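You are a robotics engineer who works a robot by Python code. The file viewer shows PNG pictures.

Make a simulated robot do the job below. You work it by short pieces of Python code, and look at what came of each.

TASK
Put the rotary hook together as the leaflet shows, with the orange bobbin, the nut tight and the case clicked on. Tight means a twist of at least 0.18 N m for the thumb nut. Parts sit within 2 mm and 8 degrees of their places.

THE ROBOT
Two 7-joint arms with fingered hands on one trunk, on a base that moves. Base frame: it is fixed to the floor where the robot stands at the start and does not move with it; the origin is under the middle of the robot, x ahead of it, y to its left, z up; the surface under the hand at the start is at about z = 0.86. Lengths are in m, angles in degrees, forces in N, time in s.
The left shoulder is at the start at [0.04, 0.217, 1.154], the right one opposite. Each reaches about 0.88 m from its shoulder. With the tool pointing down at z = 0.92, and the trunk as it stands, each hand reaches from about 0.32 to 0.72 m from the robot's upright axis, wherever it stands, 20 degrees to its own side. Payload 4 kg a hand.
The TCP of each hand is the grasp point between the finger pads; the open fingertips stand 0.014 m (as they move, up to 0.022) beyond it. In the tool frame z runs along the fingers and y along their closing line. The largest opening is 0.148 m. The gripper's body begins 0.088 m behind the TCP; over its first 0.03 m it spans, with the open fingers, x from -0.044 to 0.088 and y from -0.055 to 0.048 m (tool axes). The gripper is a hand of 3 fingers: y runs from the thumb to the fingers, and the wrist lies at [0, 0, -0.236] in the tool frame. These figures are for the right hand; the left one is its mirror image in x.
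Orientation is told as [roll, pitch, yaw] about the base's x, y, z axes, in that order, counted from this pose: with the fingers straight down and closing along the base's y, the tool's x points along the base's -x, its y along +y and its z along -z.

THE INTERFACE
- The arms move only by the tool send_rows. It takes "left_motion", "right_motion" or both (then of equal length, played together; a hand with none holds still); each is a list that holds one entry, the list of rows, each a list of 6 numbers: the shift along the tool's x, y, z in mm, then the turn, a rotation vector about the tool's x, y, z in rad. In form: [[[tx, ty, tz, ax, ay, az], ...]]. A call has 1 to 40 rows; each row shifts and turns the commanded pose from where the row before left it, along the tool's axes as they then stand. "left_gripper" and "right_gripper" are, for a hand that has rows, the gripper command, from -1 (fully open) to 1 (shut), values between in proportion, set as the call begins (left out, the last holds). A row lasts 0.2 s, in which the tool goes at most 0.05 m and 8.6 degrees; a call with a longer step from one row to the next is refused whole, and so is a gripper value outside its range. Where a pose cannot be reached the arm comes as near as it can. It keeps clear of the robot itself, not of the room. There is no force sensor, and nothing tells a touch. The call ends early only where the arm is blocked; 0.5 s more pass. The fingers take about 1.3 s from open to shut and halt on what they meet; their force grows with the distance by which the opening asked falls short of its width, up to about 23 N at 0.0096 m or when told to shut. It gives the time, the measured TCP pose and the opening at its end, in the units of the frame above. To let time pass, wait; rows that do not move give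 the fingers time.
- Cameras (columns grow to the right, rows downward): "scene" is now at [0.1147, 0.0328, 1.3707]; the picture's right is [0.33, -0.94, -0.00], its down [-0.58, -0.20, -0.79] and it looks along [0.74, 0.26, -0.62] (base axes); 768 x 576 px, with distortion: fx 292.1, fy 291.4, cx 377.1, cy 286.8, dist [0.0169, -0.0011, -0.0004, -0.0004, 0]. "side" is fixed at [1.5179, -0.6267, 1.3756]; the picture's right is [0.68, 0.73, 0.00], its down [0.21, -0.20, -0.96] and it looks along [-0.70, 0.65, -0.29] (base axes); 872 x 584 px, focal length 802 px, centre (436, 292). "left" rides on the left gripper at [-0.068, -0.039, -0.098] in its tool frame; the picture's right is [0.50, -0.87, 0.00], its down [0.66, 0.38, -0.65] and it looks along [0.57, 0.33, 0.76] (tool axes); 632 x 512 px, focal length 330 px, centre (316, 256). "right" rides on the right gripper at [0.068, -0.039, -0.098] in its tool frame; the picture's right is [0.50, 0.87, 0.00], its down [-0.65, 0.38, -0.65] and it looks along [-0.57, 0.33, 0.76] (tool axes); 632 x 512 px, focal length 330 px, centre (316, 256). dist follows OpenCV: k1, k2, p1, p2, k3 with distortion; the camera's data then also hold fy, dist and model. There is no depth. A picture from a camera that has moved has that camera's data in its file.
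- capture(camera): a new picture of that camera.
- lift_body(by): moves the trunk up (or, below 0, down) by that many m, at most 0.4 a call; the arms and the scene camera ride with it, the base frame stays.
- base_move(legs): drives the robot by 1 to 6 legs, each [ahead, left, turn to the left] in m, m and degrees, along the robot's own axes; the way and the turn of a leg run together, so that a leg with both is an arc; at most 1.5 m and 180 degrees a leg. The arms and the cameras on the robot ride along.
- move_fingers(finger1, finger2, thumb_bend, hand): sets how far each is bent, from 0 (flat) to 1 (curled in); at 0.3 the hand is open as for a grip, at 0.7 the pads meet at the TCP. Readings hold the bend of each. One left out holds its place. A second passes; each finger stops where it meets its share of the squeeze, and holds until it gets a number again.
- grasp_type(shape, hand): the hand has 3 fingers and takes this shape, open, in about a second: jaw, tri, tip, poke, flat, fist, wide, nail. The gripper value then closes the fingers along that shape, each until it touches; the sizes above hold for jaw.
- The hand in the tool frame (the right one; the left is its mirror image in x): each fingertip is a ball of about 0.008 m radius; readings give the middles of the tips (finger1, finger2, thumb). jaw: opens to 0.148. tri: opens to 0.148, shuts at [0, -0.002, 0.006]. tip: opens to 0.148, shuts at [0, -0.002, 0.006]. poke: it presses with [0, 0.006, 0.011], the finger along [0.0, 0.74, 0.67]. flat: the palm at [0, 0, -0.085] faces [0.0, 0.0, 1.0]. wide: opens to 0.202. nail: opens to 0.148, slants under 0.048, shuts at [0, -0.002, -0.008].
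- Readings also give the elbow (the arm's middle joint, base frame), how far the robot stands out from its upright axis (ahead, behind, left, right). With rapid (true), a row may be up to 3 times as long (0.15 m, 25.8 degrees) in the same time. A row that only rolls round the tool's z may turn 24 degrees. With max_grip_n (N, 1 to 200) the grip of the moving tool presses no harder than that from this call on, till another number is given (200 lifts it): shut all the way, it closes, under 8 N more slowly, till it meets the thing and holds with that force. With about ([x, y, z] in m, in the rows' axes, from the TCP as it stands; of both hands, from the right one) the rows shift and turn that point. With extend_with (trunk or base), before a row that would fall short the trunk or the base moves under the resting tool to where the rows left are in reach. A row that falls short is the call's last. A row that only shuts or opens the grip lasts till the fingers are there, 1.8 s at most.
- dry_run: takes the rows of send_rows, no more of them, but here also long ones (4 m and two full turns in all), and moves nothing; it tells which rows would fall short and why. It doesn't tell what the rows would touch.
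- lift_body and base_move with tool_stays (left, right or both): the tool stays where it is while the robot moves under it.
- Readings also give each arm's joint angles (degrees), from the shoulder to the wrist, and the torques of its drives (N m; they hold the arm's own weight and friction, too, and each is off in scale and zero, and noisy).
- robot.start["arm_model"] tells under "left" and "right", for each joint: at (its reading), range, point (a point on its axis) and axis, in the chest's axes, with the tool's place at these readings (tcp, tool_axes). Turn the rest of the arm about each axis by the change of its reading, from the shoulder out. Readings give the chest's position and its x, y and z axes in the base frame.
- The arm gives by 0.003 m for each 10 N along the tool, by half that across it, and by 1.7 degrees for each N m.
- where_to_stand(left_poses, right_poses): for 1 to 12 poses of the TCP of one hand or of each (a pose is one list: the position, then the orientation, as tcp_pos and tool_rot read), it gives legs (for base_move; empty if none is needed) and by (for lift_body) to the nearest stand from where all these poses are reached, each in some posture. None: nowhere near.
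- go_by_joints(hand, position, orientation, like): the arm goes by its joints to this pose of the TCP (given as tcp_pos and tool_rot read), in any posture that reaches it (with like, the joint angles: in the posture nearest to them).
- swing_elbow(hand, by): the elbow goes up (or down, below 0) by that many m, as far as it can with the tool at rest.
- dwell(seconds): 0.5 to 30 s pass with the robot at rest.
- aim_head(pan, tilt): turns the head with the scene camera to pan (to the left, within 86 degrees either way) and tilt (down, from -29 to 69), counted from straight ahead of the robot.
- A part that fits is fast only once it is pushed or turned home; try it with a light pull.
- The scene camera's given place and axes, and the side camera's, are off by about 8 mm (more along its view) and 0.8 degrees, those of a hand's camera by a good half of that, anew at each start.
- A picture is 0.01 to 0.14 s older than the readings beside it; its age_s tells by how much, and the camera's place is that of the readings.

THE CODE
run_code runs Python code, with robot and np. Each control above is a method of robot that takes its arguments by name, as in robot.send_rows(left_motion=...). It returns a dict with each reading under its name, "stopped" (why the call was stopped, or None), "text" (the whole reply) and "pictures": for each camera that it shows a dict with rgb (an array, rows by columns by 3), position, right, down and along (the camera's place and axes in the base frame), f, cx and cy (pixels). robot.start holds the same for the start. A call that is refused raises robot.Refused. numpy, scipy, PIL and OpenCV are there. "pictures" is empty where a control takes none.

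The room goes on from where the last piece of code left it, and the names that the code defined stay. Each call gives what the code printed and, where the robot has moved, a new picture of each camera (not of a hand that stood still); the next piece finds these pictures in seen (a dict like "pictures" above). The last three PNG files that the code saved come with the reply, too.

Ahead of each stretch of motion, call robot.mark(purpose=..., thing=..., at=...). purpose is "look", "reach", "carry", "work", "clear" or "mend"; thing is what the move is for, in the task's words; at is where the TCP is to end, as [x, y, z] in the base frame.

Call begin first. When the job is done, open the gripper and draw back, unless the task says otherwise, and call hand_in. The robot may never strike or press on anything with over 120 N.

Request:
begin()

```text
The code runs in /workdir/runs/start0.
time: 0.0
left_tcp_pos: [0.3421, 0.2961, 1.1539]
left_tool_rot: [-0.1, 0.0, 0.0]
left_grip_width: 0.1477
left_shape: jaw
left_bend: [0.3, 0.3, 0.3]
left_fingertips: [[-0.0711, 0.0407, 0.0055], [0.0717, 0.0414, 0.0057], [0.0, -0.0822, 0.0056]]
left_joint angles: [120.8, 59.4, -79.6, 118.4, -117.6, 149.0, -83.5]
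left_joint torques: [11.42, -5.6, 3.56, -2.53, 0.05, -0.08, 0.0]
left_elbow: [0.219, 0.516, 1.2679]
right_tcp_pos: [0.3786, -0.0549, 1.1185]
right_tool_rot: [0.1, 0.1, 0.0]
right_grip_width: 0.148
right_shape: jaw
right_bend: [0.3, 0.3, 0.3]
right_fingertips: [[0.0717, 0.0406, 0.006], [-0.0719, 0.0409, 0.0059], [-0.0001, -0.0822, 0.0067]]
right_joint angles: [108.3, 21.2, -73.3, 110.5, -113.7, 132.3, 136.5]
right_joint torques: [14.1, -1.23, 3.55, -1.96, 0.17, -0.08, 0.14]
right_elbow: [0.3698, -0.3194, 1.2744]
trunk travel left (down, up): [-0.325, 0.181]
robot x, y, heading: [0.0022, -0.0001, 0.1]
stands out: [0.462, 0.276, 0.587, 0.386]
chest position: [0.0046, 0.0013, 1.1541]
chest axes: [[1.0, 0.0, -0.004], [0.0, 1.0, -0.0011], [0.004, 0.0011, 1.0]]
head pan, tilt: [19.3, 38.0]
at 0 s; pictures: scene, right, left, side
```

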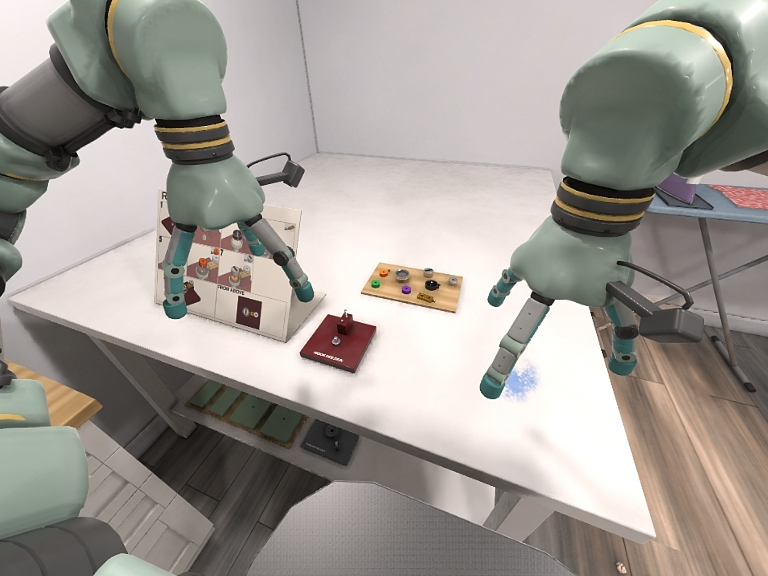

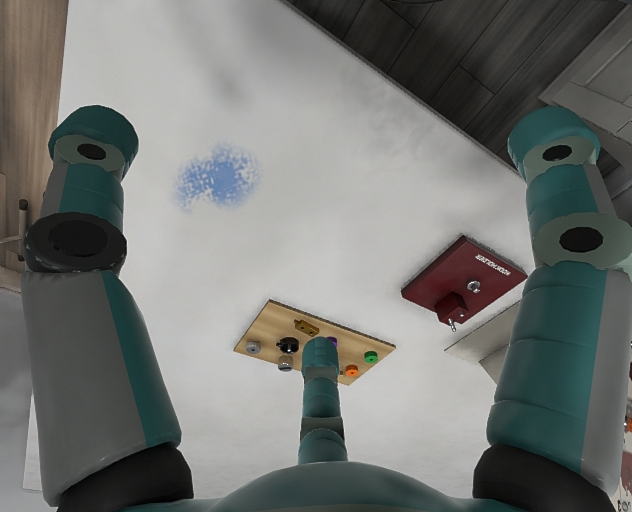

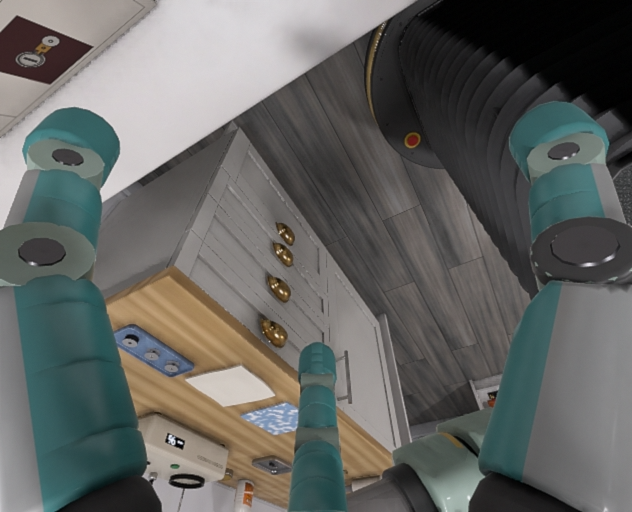

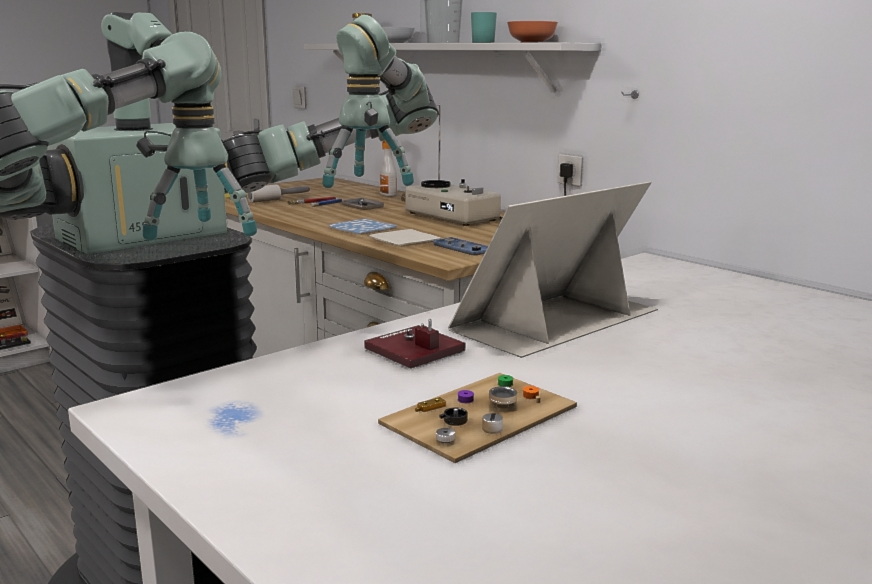

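```python
from PIL import Image
import cv2, json
S=robot.start
print(S.keys())
for k,v in S['pictures'].items():
    print(k,{a:(b if a!='rgb' else b.shape) for a,b in v.items()})
print(json.dumps(S['arm_model'],default=lambda o:np.array(o).tolist()))
def crop(p,box,s,name):
    im=Image.fromarray(p['rgb'] if isinstance(p,dict) else p).crop(box)
    im=im.resize((int(im.width*s),int(im.height*s)),Image.BICUBIC); im.save(name)
P=S['pictures']
crop(P['scene'],(140,170,340,360),5,'a.png')
crop(P['scene'],(290,250,480,390),6,'b.png')
crop(P['side'],(350,300,600,470),5,'c.png')
```

```text
dict_keys(['stopped', 'text', 'time', 'left_tcp_pos', 'left_tool_rot', 'left_grip_width', 'left_shape', 'left_bend', 'left_fingertips', 'left_joint angles', 'left_joint torques', 'left_elbow', 'right_tcp_pos', 'right_tool_rot', 'right_grip_width', 'right_shape', 'right_bend', 'right_fingertips', 'right_joint angles', 'right_joint torques', 'right_elbow', 'trunk travel left (down, up)', 'robot x, y, heading', 'stands out', 'chest position', 'chest axes', 'head pan, tilt', 'pictures', 'arm_model'])
scene {'position': array([0.1147, 0.0328, 1.3707]), 'right': array([ 3.30e-01, -9.44e-01, -2.00e-04]), 'down': array([-0.5843, -0.2041, -0.7855]), 'along': array([ 0.7414,  0.2593, -0.6189]), 'f': 292.1, 'cx': 377.1, 'cy': 286.8, 'fy': 291.4, 'dist': array([ 0.0169, -0.0011, -0.0004, -0.0004,  0.    ]), 'model': 'radial', 'age_s': 0.043, 'rgb': (576, 768, 3)}
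right {'position': array([ 0.3122, -0.0936,  1.2164]), 'right': array([-0.4998,  0.8662, -0.    ]), 'down': array([0.6559, 0.3785, 0.6531]), 'along': array([ 0.5657,  0.3263, -0.7573]), 'f': 330.0, 'cx': 316.0, 'cy': 256.0, 'age_s': 0.032, 'rgb': (512, 632, 3)}
left {'position': array([0.4103, 0.2568, 1.2502]), 'right': array([-4.989e-01, -8.667e-01,  7.000e-04]), 'down': array([-0.6558,  0.378 ,  0.6534]), 'along': array([-0.5665,  0.3255, -0.757 ]), 'f': 330.0, 'cx': 316.0, 'cy': 256.0, 'age_s': 0.045, 'rgb': (512, 632, 3)}
side {'position': array([ 1.5179, -0.6267,  1.3756]), 'right': array([0.681 , 0.7323, 0.    ]), 'down': array([ 0.2119, -0.1971, -0.9572]), 'along': array([-0.7009,  0.6519, -0.2894]), 'f': 802.3, 'cx': 436.0, 'cy': 292.0, 'age_s': 0.109, 'rgb': (584, 872, 3)}
{"left": {"at": [120.76, 59.42, -79.6, 118.36, -117.59, 149.02, -83.53], "range": [[-66.0, 170.0], [-23.0, 147.0], [-147.0, 147.0], [2.0, 144.0], [-164.0, 164.0], [-164.0, 164.0], [-172.0, 172.0]], "point": [[0.0354, 0.1451, 0.0011], [0.0354, 0.2152, 0.0012], [0.0832, 0.3095, 0.03], [0.2138, 0.5145, 0.115], [0.2654, 0.4546, 0.1654], [0.3315, 0.2941, 0.2399], [0.3319, 0.2941, 0.1849]], "axis": [[0.0, -1.0, -0.0011], [-0.5149, -0.001, 0.8573], [-0.4361, -0.8606, -0.2629], [0.6396, -0.0909, -0.7633], [-0.3498, 0.8498, -0.3944], [0.0938, 0.86, 0.5016], [-0.0069, -0.0009, 1.0]], "slides": [false, false, false, false, false, false, false], "tcp": [0.3331, 0.2943, 0.0042], "tool_axes": [[-1.0, -0.0004, -0.0069], [-0.0004, 1.0, 0.0009], [0.0069, 0.0009, -1.0]]}, "right": {"at": [108.33, 21.21, -73.33, 110.45, -113.74, 132.32, 136.49], "range": [[-66.0, 170.0], [-23.0, 147.0], [-147.0, 147.0], [2.0, 144.0], [-164.0, 164.0], [-164.0, 164.0], [-172.0, 172.0]], "point": [[0.0354, -0.1477, 0.0008], [0.0354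, -0.2179, 0.0007], [0.1323, -0.2576, 0.0332], [0.3654, -0.3233, 0.1205], [0.3851, -0.2385, 0.1556], [0.3687, -0.0566, 0.2038], [0.3691, -0.0566, 0.1488]], "axis": [[0.0, -1.0, -0.0011], [0.3183, 0.0011, -0.948], [0.8838, -0.3621, 0.2963], [-0.4033, -0.2684, 0.8748], [-0.0865, 0.9629, 0.2556], [-0.6248, 0.5969, -0.5034], [0.0066, 0.0015, -1.0]], "slides": [false, false, false, false, false, false, false], "tcp": [0.3702, -0.0563, -0.0318], "tool_axes": [[-1.0, -0.0001, -0.0066], [-0.0001, 1.0, 0.0015], [0.0066, 0.0015, -1.0]]}}
at 0 s; pictures: a.png, b.png, c.png
```

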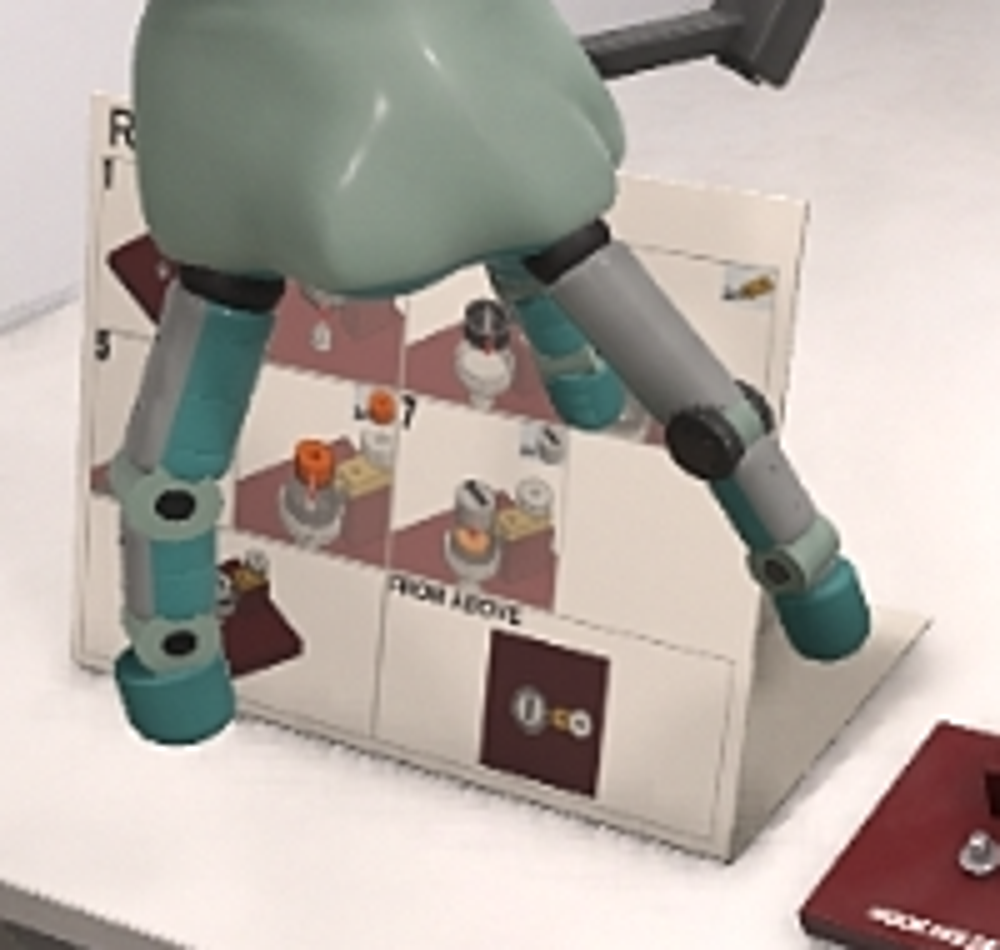

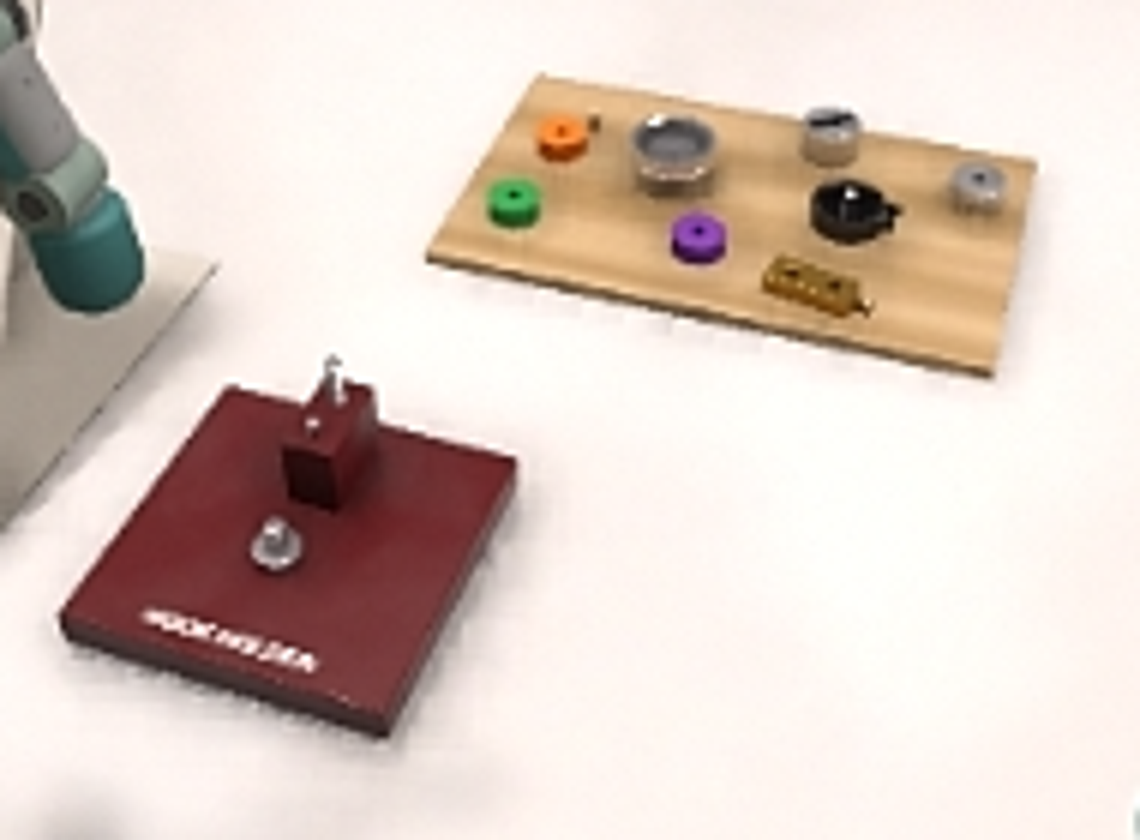

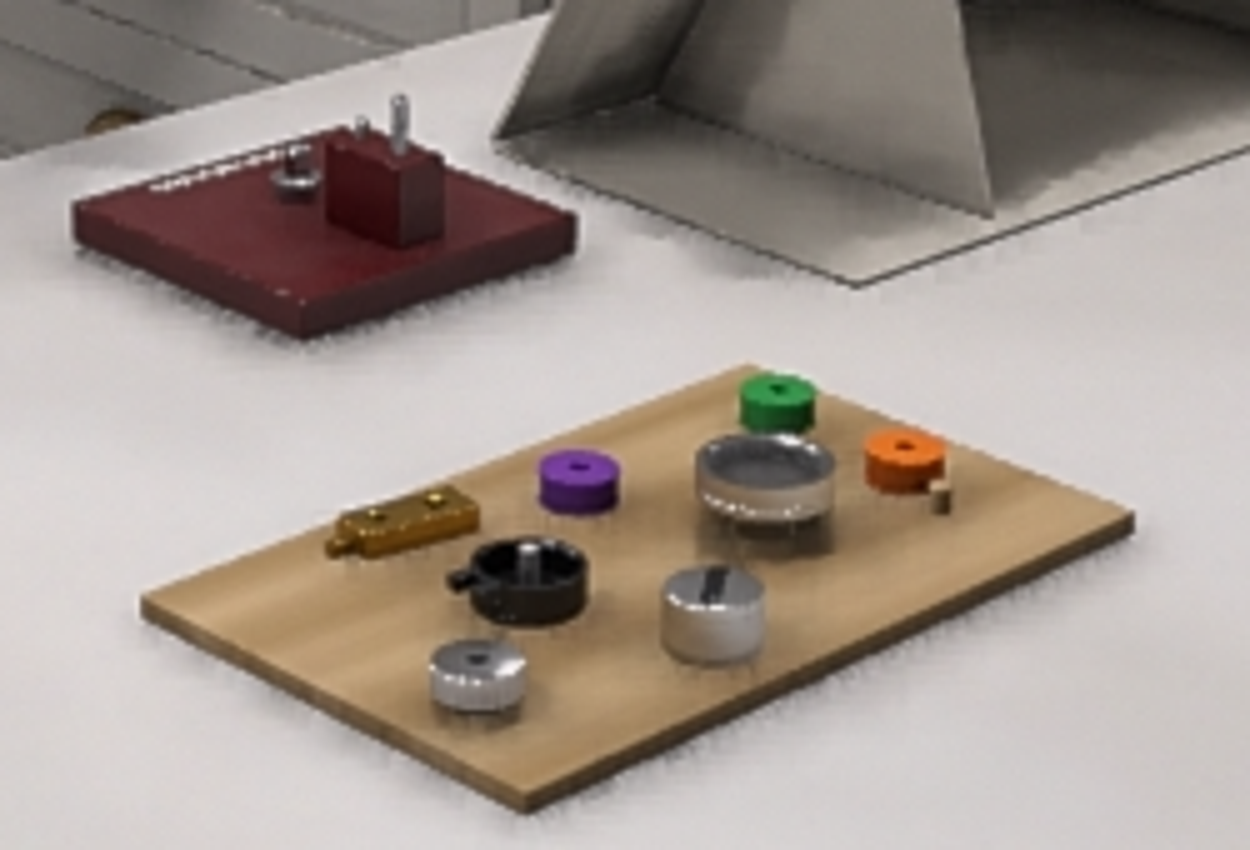

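```python
from scipy.spatial.transform import Rotation as Rot
np.set_printoptions(precision=4,suppress=True,linewidth=150)
def ray(p,u,v):
    if 'dist' in p:
        K=np.array([[p['f'],0,p['cx']],[0,p.get('fy',p['f']),p['cy']],[0,0,1]])
        x,y=cv2.undistortPoints(np.array([[[u,v]]],float),K,np.array(p['dist']))[0,0]
    else:
        x=(u-p['cx'])/p['f']; y=(v-p['cy'])/p['f']
    d=np.array(p['right'])*x+np.array(p['down'])*y+np.array(p['along'])
    return np.array(p['position']),d/np.linalg.norm(d)
def proj(p,X):
    X=np.atleast_2d(X)-p['position']
    c=np.stack([X@p['right'],X@p['down'],X@p['along']],1)
    x=c[:,0]/c[:,2]; y=c[:,1]/c[:,2]
    if 'dist' in p:
        k1,k2,p1,p2,k3=p['dist']; r2=x*x+y*y; f=1+k1*r2+k2*r2*r2
        x,y=x*f+2*p1*x*y+p2*(r2+2*x*x), y*f+p1*(r2+2*y*y)+2*p2*x*y
    return np.stack([x*p['f']+p['cx'],y*p.get('fy',p['f'])+p['cy']],1)
def onz(p,u,v,z):
    o,d=ray(p,u,v); return o+d*(z-o[2])/d[2]
def tri(obs):
    A=np.zeros((3,3));b=np.zeros(3);rs=[]
    for p,u,v in obs:
        o,d=ray(p,u,v);M=np.eye(3)-np.outer(d,d);A+=M;b+=M@o;rs.append((o,M))
    X=np.linalg.solve(A,b)
    return X,np.array([np.linalg.norm(M@(X-o)) for o,M in rs])
sc=lambda x,y:(P['scene'],290+x/6,250+y/6)
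sd=lambda x,y:(P['side'],350+x/5,300+y/5)
pts={'orange':((562,130),(905,446)),'green':((514,194),(778,388)),'purple':((699,231),(579,466)),'hook':((675,142),(765,463)),'case':((831,120),(714,583)),'nut':((980,178),(479,659)),'basketpin':((850,188),(529,548)),'stud':((333,358),(400,97)),'pin':((313,422),(362,120)),'shaft':((274,522),(296,155)),
'trayA':((428,258),(750,365)),'trayB':((541,75),(1133,513)),'trayC':((1037,160),(527,797)),'trayD':((993,371),(142,597)),
'holdA':((62,613),(343,128)),'holdB':((228,386),(577,213)),'holdC':((517,456),(303,305)),'holdD':((388,714),(73,203))}
for k,(a,b) in pts.items():
    print(k,*tri([sc(*a),sd(*b)]))
print('leaf', tri([(P['scene'],140+731/5,170+860/5),sd(497,137)]), tri([(P['scene'],140+808/5,170+200/5),(P['side'],509,205)]),tri([(P['scene'],140+93/5,170+92/5),(P['side'],651,182)]))
print(onz(P['scene'],140+75/5,170+665/5,0.86))
for uv in [(655,540),(8,298),(317,153),(552,169)]: print(onz(P['scene'],*uv,0.86))
```

```text
orange [0.7865 0.2491 0.8753] [0.0034 0.0034]
green [0.7295 0.254  0.8755] [0.0034 0.0034]
purple [0.7297 0.1648 0.8762] [0.003 0.003]
hook [0.7812 0.1909 0.8855] [0.0035 0.0035]
case [0.8242 0.124  0.8843] [0.0026 0.0026]
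nut [0.8066 0.0498 0.8799] [0.0028 0.0028]
basketpin [0.7719 0.104  0.8842] [0.0015 0.0015]
stud [0.547  0.2601 0.927 ] [0.0021 0.0021]
pin [0.5265 0.2603 0.9131] [0.0025 0.0025]
shaft [0.4923 0.2608 0.8922] [0.0008 0.0008]
trayA [0.6896 0.2828 0.8617] [0.0051 0.0051]
trayB [0.8486 0.2814 0.8629] [0.0043 0.0043]
trayC [0.8506 0.0257 0.8652] [0.0023 0.0023]
trayD [0.6909 0.0265 0.8654] [0.0025 0.0025]
holdA [0.4444 0.324  0.8738] [0.0028 0.0028]
holdB [0.5705 0.3225 0.8736] [0.0036 0.0036]
holdC [0.5695 0.1953 0.8744] [0.0017 0.0017]
holdD [0.4416 0.1969 0.8754] [0.0026 0.0026]
leaf (array([0.4691, 0.3791, 0.8617]), array([0.0049, 0.0049])) (array([0.6164, 0.3785, 1.1193]), array([0.0041, 0.0041])) (array([0.6279, 0.7932, 1.1127]), array([0.0063, 0.0063]))
[0.47   0.7721 0.86  ]
[ 0.3337 -0.2819  0.86  ]
[0.3605 1.1475 0.86  ]
[1.9631 1.105  0.86  ]
[ 2.0814 -0.336   0.86  ]
at 0 s; pictures: none, as the robot has not moved
```

```python
poses=[[0.824,0.124,0.885,0,0,0],[0.807,0.05,0.88,0,0,0],[0.787,0.25,0.88,0,0,0],[0.492,0.26,0.90,0,0,0],[0.547,0.26,0.93,0,0,0],[0.824,0.124,0.97,0,0,0]]
for kw in ('left_poses','right_poses'):
    try: print(kw,robot.where_to_stand(**{kw:poses})['text'])
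    except Exception as e: print(e)
crop(P['side'],(0,100,400,584),2.4,'a.png')
crop(P['scene'],(0,330,768,576),1.8,'b.png')
```

```text
left_poses legs: [[0.075, 0.0, 0.0], [0.0, 0.0, -60.0]]
by: 0.0
right_poses legs: [[0.075, 0.15, 0.0], [0.0, 0.0, 60.0]]
by: 0.0
at 0 s; pictures: scene, side, a.png, b.png
```

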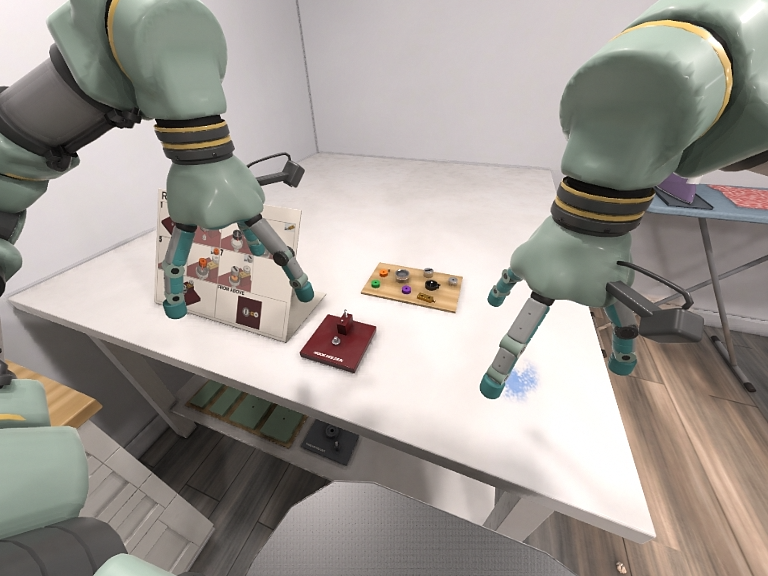

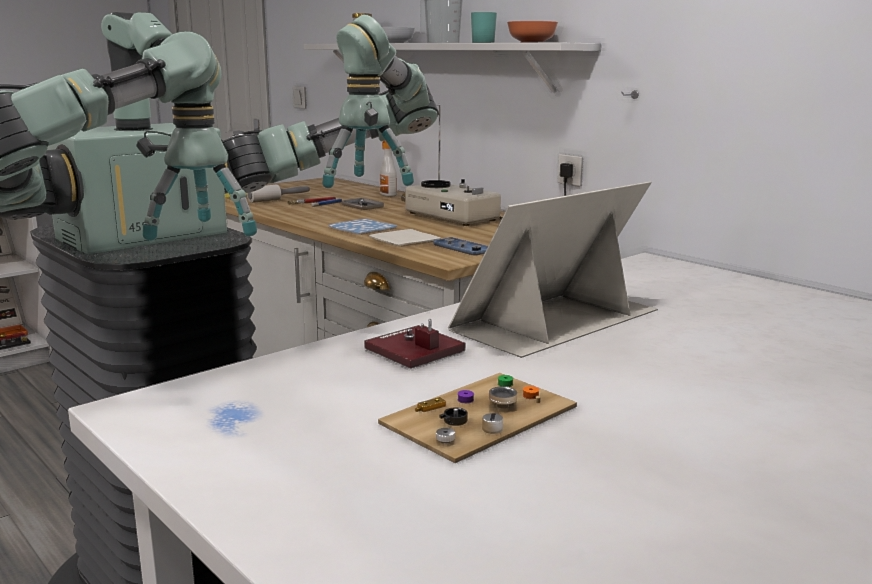

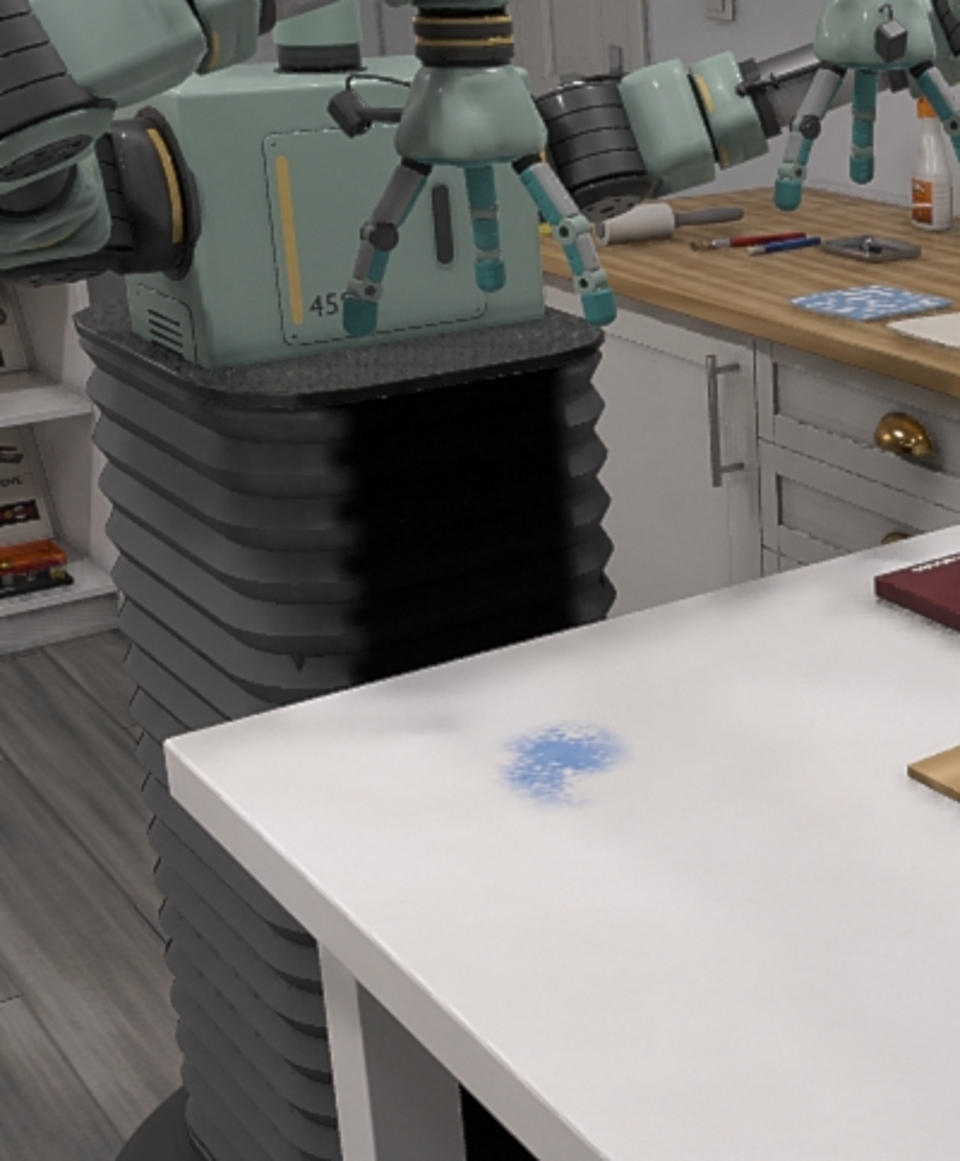

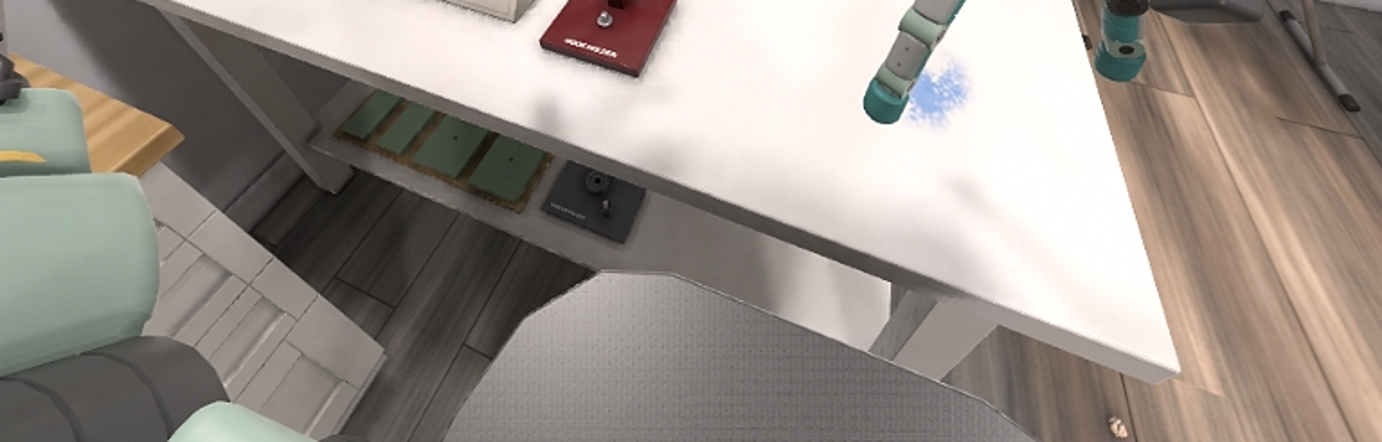

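```python
from scipy.optimize import least_squares
for uv in [(370,481),(333,481),(290,507),(555,556),(250,575)]: print(onz(P['scene'],*uv,1.03))
print(tri([(P['scene'],352,481),(P['side'],250,237)]))
for uv in [(250,237),(125,265),(31,231)]: print(onz(P['side'],*uv,1.03))
R0=np.diag([-1.,1,-1])
def Rof(rpy): return Rot.from_euler('xyz',rpy,degrees=True).as_matrix()@R0
def rpyof(R): return Rot.from_matrix(R@R0.T).as_euler('xyz',degrees=True)
AM=S['arm_model']
def fk(h,q):
    m=AM[h]; R=np.eye(3); t=np.zeros(3); pts=[]
    for i in range(7):
        a=np.array(m['axis'][i]); a=a/np.linalg.norm(a); p=np.array(m['point'][i])
        pts.append(R@p+t)
        Ri=Rot.from_rotvec(a*np.radians(q[i]-m['at'][i])).as_matrix()
        t=t+R@(p-Ri@p); R=R@Ri
    return R@np.array(m['tcp'])+t, R@np.array(m['tool_axes']).T, pts
def ik(h,pos,R,stand,q0,zc=1.154,w=0.0002):
    Rb=Rot.from_euler('z',stand[2],degrees=True).as_matrix(); c=np.array([stand[0],stand[1],zc])
    pl=Rb.T@(np.array(pos)-c); Rl=Rb.T@R
    rg=np.array(AM[h]['range'])
    def f(q):
        p,Rr,_=fk(h,q)
        return np.r_[(p-pl)*10,Rot.from_matrix(Rr@Rl.T).as_rotvec(),(q-q0)*w]
    r=least_squares(f,np.clip(q0,rg[:,0]+1,rg[:,1]-1),bounds=(rg[:,0],rg[:,1]))
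    return r.x.round(0), round(np.linalg.norm(r.fun[:6]),3), (Rb@fk(h,r.x)[2][3]+c).round(2)
q0=np.array(AM['right']['at'])
for stand in [(0.075,0.15,60),(0.08,0.22,45),(0.08,0.25,55)]:
    print(stand)
    for nm,pos,yaw in [('case',[.824,.124,.885],60),('nut',[.807,.05,.88],60),('orange',[.787,.25,.88],60),('shaft',[.492,.26,.9],60),('stud',[.547,.26,.93],60),('look',[.38,.55,1.18],-20)]:
        print(' ',nm,*ik('right',pos,Rof([0,0,yaw]),stand,q0))
```

```text
[0.2184 0.0767 1.03  ]
[0.206  0.1122 1.03  ]
[0.1731 0.1415 1.03  ]
[ 0.2191 -0.0929  1.03  ]
[0.1226 0.1472 1.03  ]
(array([0.2146, 0.1016, 1.0399]), array([0.0103, 0.0103]))
[0.1692 0.1387 1.03  ]
[ 0.2117 -0.1232  1.03  ]
[-0.1745 -0.1525  1.03  ]
(0.075, 0.15, 60)
  case [  87.   87.  -94.   76. -120.  101.   48.] 0.0 [ 0.62 -0.07  1.15]
  nut [  87.   97.  -95.   82. -119.   99.   45.] 0.0 [ 0.59 -0.12  1.15]
  orange [  87.   74.  -93.   79. -121.  101.   64.] 0.0 [0.64 0.01 1.15]
  shaft [  85.   72.  -89.  141. -128.  108.  125.] 0.0 [0.64 0.03 1.14]
  stud [  91.   76.  -88.  132. -125.  112.  109.] 0.0 [ 0.64 -0.    1.16]
  look [ 111.   14.  -75.   74. -138.  152.  172.] 0.0 [0.5  0.33 1.29]
(0.08, 0.22, 45)
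  case [  88.   71.  -94.   69. -120.  101.   41.] 0.0 [ 0.6  -0.04  1.15]
  nut [  87.   81.  -95.   75. -119.  100.   38.] 0.0 [ 0.57 -0.1   1.15]
  orange [  87.   60.  -94.   74. -121.  101.   58.] 0.0 [0.62 0.03 1.14]
  shaft [  85.   62.  -89.  140. -129.  109.  117.] 0.0 [0.62 0.01 1.14]
  stud [  91.   66.  -89.  130. -125.  111.  103.] 0.0 [ 0.61 -0.01  1.16]
  look [ 111.    5.  -70.   78. -136.  152.  172.] 0.0 [0.5  0.33 1.29]
(0.08, 0.25, 55)
  case [  87.   90.  -94.   76. -120.  101.   39.] 0.0 [ 0.59 -0.03  1.15]
  nut [  87.   99.  -95.   78. -118.   99.   34.] 0.0 [ 0.56 -0.08  1.15]
  orange [  87.   80.  -94.   85. -121.  100.   59.] 0.0 [0.62 0.03 1.15]
  shaft [  85.   82.  -91.  144. -122.  106.  113.] 0.118 [0.62 0.01 1.15]
  stud [  92.   87.  -89.  140. -124.  112.  102.] 0.0 [ 0.61 -0.01  1.16]
  look [ 108.   19.  -66.   93. -142.  164.  172.] 0.053 [0.54 0.37 1.28]
at 0 s; pictures: none, as the robot has not moved
```

```python
robot.mark(purpose="reach",thing="rotary hook parts on the tray",at=[0.335,0.405,1.119])
r=robot.base_move(legs=[[0.05,0.15,0],[0,0,50]])
print(r['text'])
r=robot.aim_head(pan=-35,tilt=42)
print(r['text'])
P1=r['pictures']
```

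```text
time: 3.6
left_tcp_pos: [0.0394, 0.6042, 1.1525]
left_tool_rot: [-0.2, 0.2, 50.3]
left_grip_width: 0.1477
left_shape: jaw
left_bend: [0.3, 0.3, 0.3]
left_fingertips: [[-0.0711, 0.0407, 0.0055], [0.0717, 0.0414, 0.0057], [0.0, -0.0822, 0.0056]]
left_joint angles: [120.7, 59.4, -79.6, 118.3, -117.6, 149.0, -83.5]
left_joint torques: [10.85, -6.2, 2.85, -2.45, 0.04, -0.05, 0.01]
left_elbow: [-0.2052, 0.6495, 1.2655]
right_tcp_pos: [0.3338, 0.4087, 1.1187]
right_tool_rot: [-0.3, 0.1, 50.3]
right_grip_width: 0.148
right_shape: jaw
right_bend: [0.3, 0.3, 0.3]
right_fingertips: [[0.0717, 0.0406, 0.006], [-0.0719, 0.0409, 0.0059], [-0.0001, -0.0822, 0.0067]]
right_joint angles: [108.4, 21.3, -73.4, 110.4, -113.7, 132.4, 136.3]
right_joint torques: [13.76, -0.69, 3.56, -2.09, 0.14, -0.17, 0.14]
right_elbow: [0.5337, 0.2317, 1.2721]
trunk travel left (down, up): [-0.325, 0.181]
robot x, y, heading: [0.0494, 0.1532, 50.2]
stands out: [0.462, 0.276, 0.588, 0.385]
chest position: [0.0499, 0.1566, 1.1532]
chest axes: [[0.6386, 0.7695, -0.0037], [-0.7695, 0.6386, -0.0018], [0.001, 0.004, 1.0]]
head pan, tilt: [19.3, 38.0]
time: 5.2
left_tcp_pos: [0.0397, 0.6043, 1.1525]
left_tool_rot: [-0.1, 0.2, 50.3]
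left_grip_width: 0.1477
left_shape: jaw
left_bend: [0.3, 0.3, 0.3]
left_fingertips: [[-0.0711, 0.0407, 0.0055], [0.0717, 0.0414, 0.0057], [0.0, -0.0822, 0.0056]]
left_joint angles: [120.8, 59.5, -79.7, 118.3, -117.6, 149.0, -83.7]
left_joint torques: [11.54, -5.12, 3.87, -2.23, 0.07, -0.03, 0.0]
left_elbow: [-0.2074, 0.6479, 1.2651]
right_tcp_pos: [0.3341, 0.4088, 1.1186]
right_tool_rot: [-0.2, 0.1, 50.3]
right_grip_width: 0.148
right_shape: jaw
right_bend: [0.3, 0.3, 0.3]
right_fingertips: [[0.0717, 0.0406, 0.006], [-0.0719, 0.0409, 0.0059], [-0.0001, -0.0822, 0.0067]]
right_joint angles: [108.4, 21.2, -73.4, 110.3, -113.7, 132.4, 136.4]
right_joint torques: [14.06, -1.36, 3.81, -2.07, 0.17, -0.08, 0.13]
right_elbow: [0.5354, 0.2314, 1.2723]
trunk travel left (down, up): [-0.325, 0.181]
robot x, y, heading: [0.0494, 0.1532, 50.2]
stands out: [0.462, 0.276, 0.588, 0.386]
chest position: [0.0513, 0.1558, 1.154]
chest axes: [[0.6386, 0.7695, -0.004], [-0.7695, 0.6386, -0.0011], [0.0017, 0.0038, 1.0]]
head pan, tilt: [-35.0, 41.9]
at 5 s; pictures: scene, right, left, side
```

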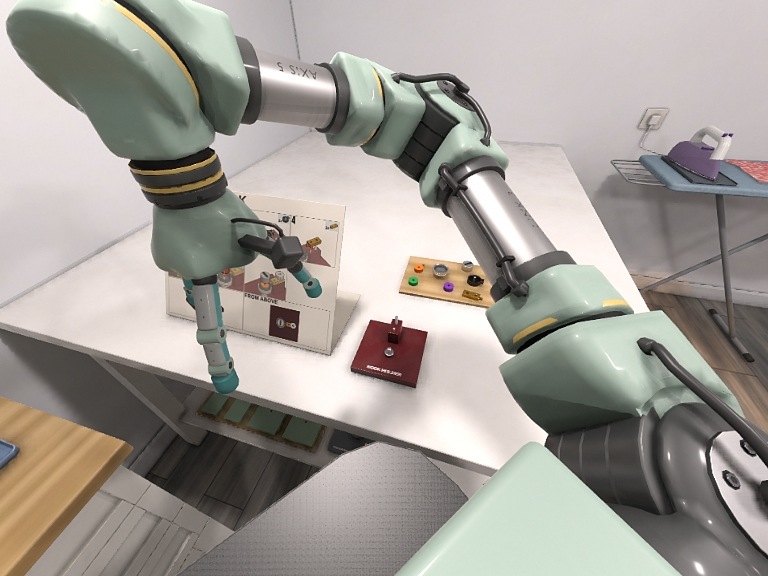

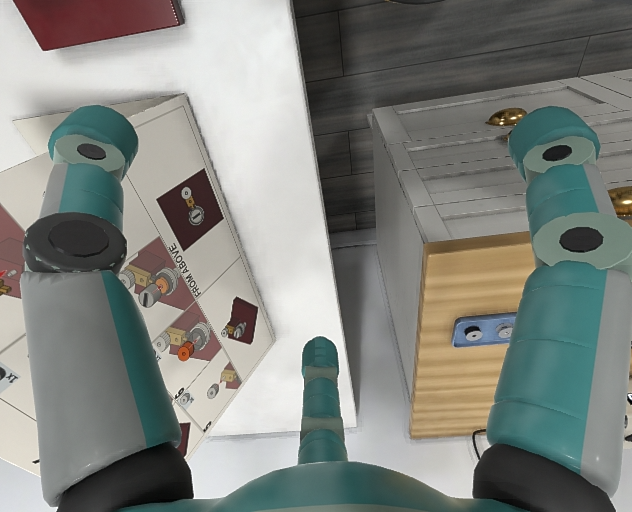

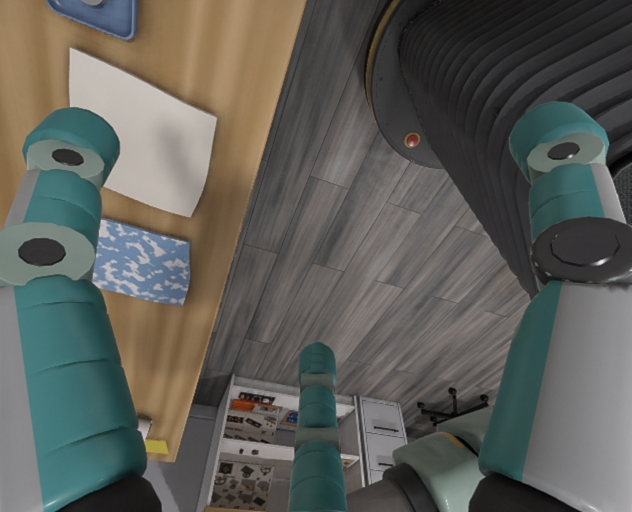

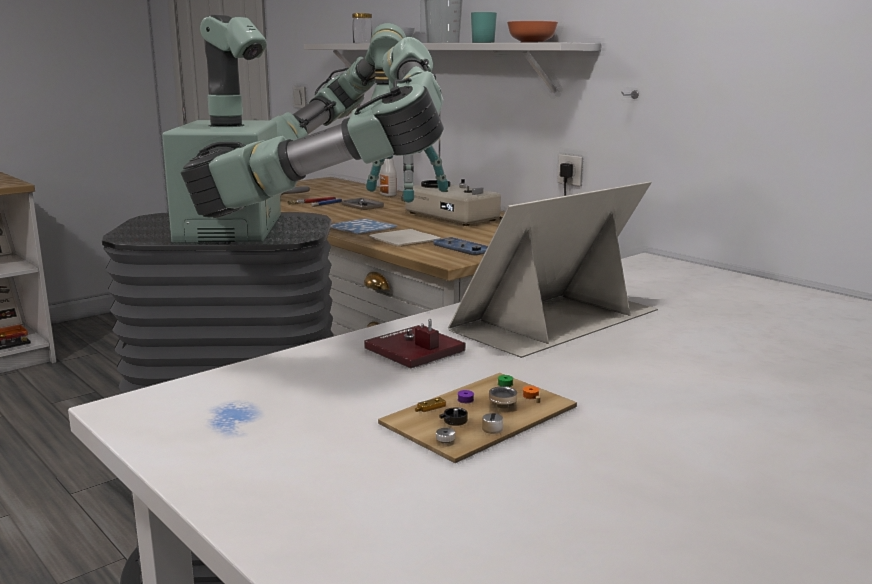

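```python
last=r
STAND=(0.0513,0.1558,50.3)
def pose(r,h='right'): return np.array(r[h+'_tcp_pos']),Rof(r[h+'_tool_rot'])
p,R=pose(r); c=P1['right']
CAMp=R.T@(c['position']-p); CAMR=R.T@np.stack([c['right'],c['down'],c['along']],1)
print(CAMp,CAMR)
def camat(p,R):
    M=R@CAMR
    return dict(position=p+R@CAMp,right=M[:,0],down=M[:,1],along=M[:,2],f=330.,cx=316.,cy=256.)
LC=np.array([[0.47,0.379,0.862],[0.47,0.785,0.862],[0.62,0.785,1.115],[0.62,0.379,1.115]])
q0=np.array(r['right_joint angles'])
for pos,rpy in [([.40,.52,1.16],[0,-15,-10]),([.40,.52,1.14],[10,-20,-15]),([.40,.56,1.15],[10,-20,-25]),([.42,.5,1.16],[10,-15,-5]),([.40,.54,1.14],[15,-25,-20])]:
    R=Rof(rpy); print(pos,rpy,proj(camat(np.array(pos),R),LC).round().tolist(),ik('right',pos,R,STAND,q0))
```

```text
Traceback (most recent call last):
  File "code6", line 5, in <module>
    p,R=pose(r); c=P1['right']
                   ~~^^^^^^^^^
KeyError: 'right'
at 5 s; pictures: none, as the robot has not moved
```

```python
P1=dict(seen); print(P1.keys())
p,R=pose(r); c=P1['right']
CAMp=R.T@(c['position']-p); CAMR=R.T@np.stack([c['right'],c['down'],c['along']],1)
print(CAMp,CAMR)
def camat(p,R):
    M=R@CAMR
    return dict(position=p+R@CAMp,right=M[:,0],down=M[:,1],along=M[:,2],f=330.,cx=316.,cy=256.)
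LC=np.array([[0.47,0.379,0.862],[0.47,0.785,0.862],[0.62,0.785,1.115],[0.62,0.379,1.115]])
q0=np.array(r['right_joint angles'])
for pos,rpy in [([.40,.52,1.16],[0,-15,-10]),([.40,.52,1.14],[10,-20,-15]),([.40,.56,1.15],[10,-20,-25]),([.42,.5,1.16],[10,-15,-5]),([.40,.54,1.14],[15,-25,-20])]:
    R=Rof(rpy); print(pos,rpy,proj(camat(np.array(pos),R),LC).round().tolist(),ik('right',pos,R,STAND,q0))
```

```text
dict_keys(['scene', 'right', 'left', 'side'])
[ 0.068  -0.0394 -0.0988] [[ 0.5013 -0.6554 -0.565 ]
 [ 0.8654  0.3779  0.3292]
 [-0.0022 -0.654   0.7566]]
[0.4, 0.52, 1.16] [0, -15, -10] [[198.0, 6.0], [529.0, 151.0], [475.0, 388.0], [96.0, 292.0]] (array([ 118.,    7.,  -90.,   75., -131.,  142.,  163.]), np.float64(0.0), array([0.46, 0.29, 1.33]))
[0.4, 0.52, 1.14] [10, -20, -15] [[141.0, -34.0], [528.0, 96.0], [478.0, 347.0], [93.0, 307.0]] (array([ 111.,    9.,  -82.,   89., -148.,  147.,  172.]), np.float64(0.0), array([0.48, 0.29, 1.29]))
[0.4, 0.56, 1.15] [10, -20, -25] [[120.0, -10.0], [534.0, 48.0], [500.0, 329.0], [106.0, 306.0]] (array([ 113.,    1.,  -86.,   71., -148.,  146.,  172.]), np.float64(0.0), array([0.44, 0.32, 1.3 ]))
[0.42, 0.5, 1.16] [10, -15, -5] [[151.0, -64.0], [490.0, 122.0], [447.0, 346.0], [58.0, 287.0]] (array([ 114.,   17.,  -81.,   92., -135.,  136.,  168.]), np.float64(0.0), array([0.51, 0.24, 1.3 ]))
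[0.4, 0.54, 1.14] [15, -25, -20] [[92.0, -80.0], [534.0, 40.0], [475.0, 312.0], [89.0, 290.0]] (array([ 111.,    5.,  -83.,   87., -158.,  150.,  172.]), np.float64(0.0), array([0.46, 0.3 , 1.29]))
at 5 s; pictures: none, as the robot has not moved
```

```python
def mkrows(p0,Ra,wps,step=0.04,ang=7.5):
    # wps: list of (p,R[,step])
    rows=[];p=p0.copy();R=Ra.copy()
    for w in wps:
        p1,R1=np.array(w[0],float),w[1]; st=w[2] if len(w)>2 else step
        rv=Rot.from_matrix(R.T@R1).as_rotvec()
        n=max(1,int(np.ceil(max(np.linalg.norm(p1-p)/st,np.degrees(np.linalg.norm(rv))/ang)-1e-6)))
        d=(p1-p)/n
        for i in range(n):
            rows.append([float(x) for x in np.r_[R.T@d*1000,rv/n]])
            R=R@Rot.from_rotvec(rv/n).as_matrix(); p=p+d
    return rows,p,R
cmd={'right':pose(r),'left':pose(r,'left')}
LOG=[]
def short(r,h='right'):
    print('t',r['time'],'stopped',r['stopped'],'tcp',r[h+'_tcp_pos'],r[h+'_tool_rot'],'w',r[h+'_grip_width'],'bend',r[h+'_bend'])
    print('  cmd',cmd[h][0],rpyof(cmd[h][1]).round(1),'q',r[h+'_joint angles'],'tau',r[h+'_joint torques'])
    print('  tips',r[h+'_fingertips'],'chest',r['chest position'])
def go(wps,h='right',grip=None,step=0.04,ang=7.5,dry=False,hold=0,**kw):
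    global last
    rows,p,R=mkrows(*cmd[h],wps,step,ang)
    rows+= [[0.]*6]*hold
    if dry:
        print(len(rows),robot.dry_run(**{h+'_motion':[rows]})['text']); return
    a={h+'_motion':[rows]}
    if grip is not None: a[h+'_gripper']=float(grip)
    r=robot.send_rows(**a,**kw)
    cmd[h]=(p,R)
    if r['stopped']: print('STOPPED',r['text']); cmd[h]=pose(r,h)
    last=r; LOG.append(r); short(r,h); return r
tp=np.array([.39,.53,1.16]);tR=Rof([2,-14,-12])
print(proj(camat(tp,tR),LC))
go([(tp,tR)],dry=True)
```

```text
[[176.6764  19.1657]
 [510.7451 145.2221]
 [467.3647 381.3511]
 [ 88.6383 304.6658]]
9 every row is in reach
right fingertips at the last pose, as now bent (base frame): [[0.332, 0.582, 1.139], [0.467, 0.554, 1.174], [0.375, 0.447, 1.152]]
at 5 s; pictures: scene, side
```

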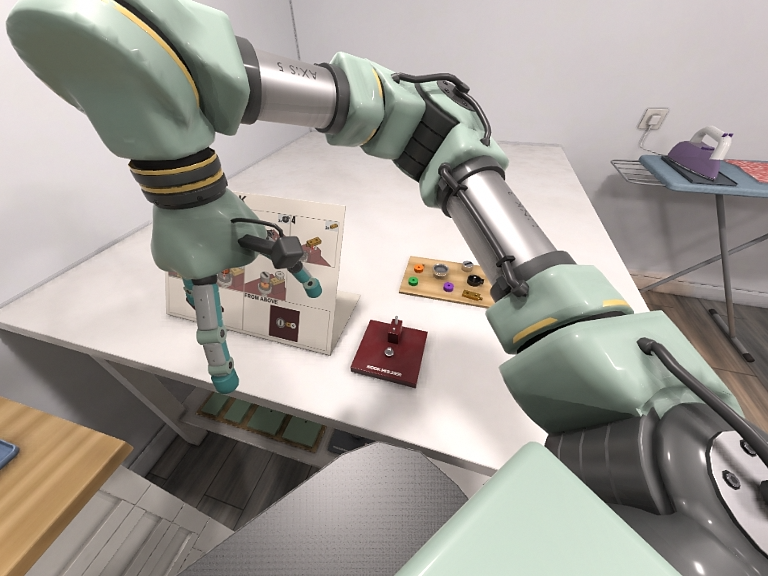

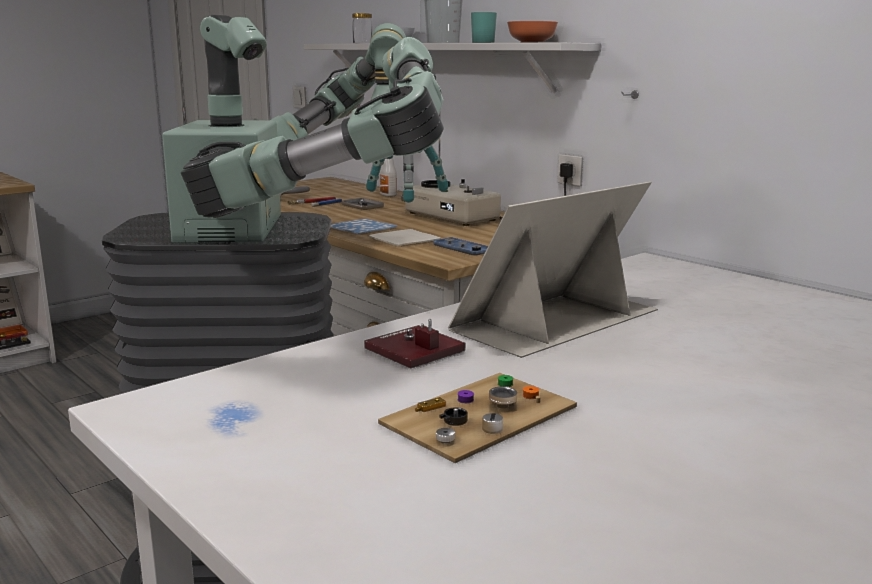

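```python
robot.mark(purpose="look",thing="leaflet",at=tp.tolist())
r=go([(tp,tR)])
print(r['pictures'].keys())
PL=robot.capture(camera='right')['pictures']['right']
def rect(p,O,ex,ey,W,H,s,name=None):
    u,v=np.meshgrid(np.arange(int(W*s))/s,np.arange(int(H*s))/s)
    X=np.array(O)+u[...,None]*np.array(ex)+v[...,None]*np.array(ey)
    uv=proj(p,X.reshape(-1,3)).reshape(u.shape+(2,)).astype(np.float32)
    im=cv2.remap(p['rgb'],uv[...,0],uv[...,1],cv2.INTER_CUBIC)
    if name: Image.fromarray(im).save(name)
    return im
ey=LC[0]-LC[3]; ey/=np.linalg.norm(ey)
rect(PL,LC[2]+[0,0.02,0]-ey*0.02,[0,-1,0],ey,0.45,0.34,3200,'a.png');
```

```text
t 8.3 stopped None tcp [0.3892, 0.5287, 1.1609] [2.3, -14.0, -12.1] w 0.148 bend [0.3, 0.3, 0.3]
  cmd [0.39 0.53 1.16] [  2. -14. -12.] q [117.5, 6.3, -87.4, 76.6, -131.0, 140.7, 168.0] tau [16.15, 1.26, 3.56, -1.8, 0.07, -0.16, 0.15]
  tips [[0.0717, 0.0406, 0.006], [-0.0719, 0.0409, 0.0059], [-0.0001, -0.0822, 0.0067]] chest [0.0511, 0.1563, 1.154]
dict_keys([])
at 8 s; pictures: scene, right, side, a.png
```

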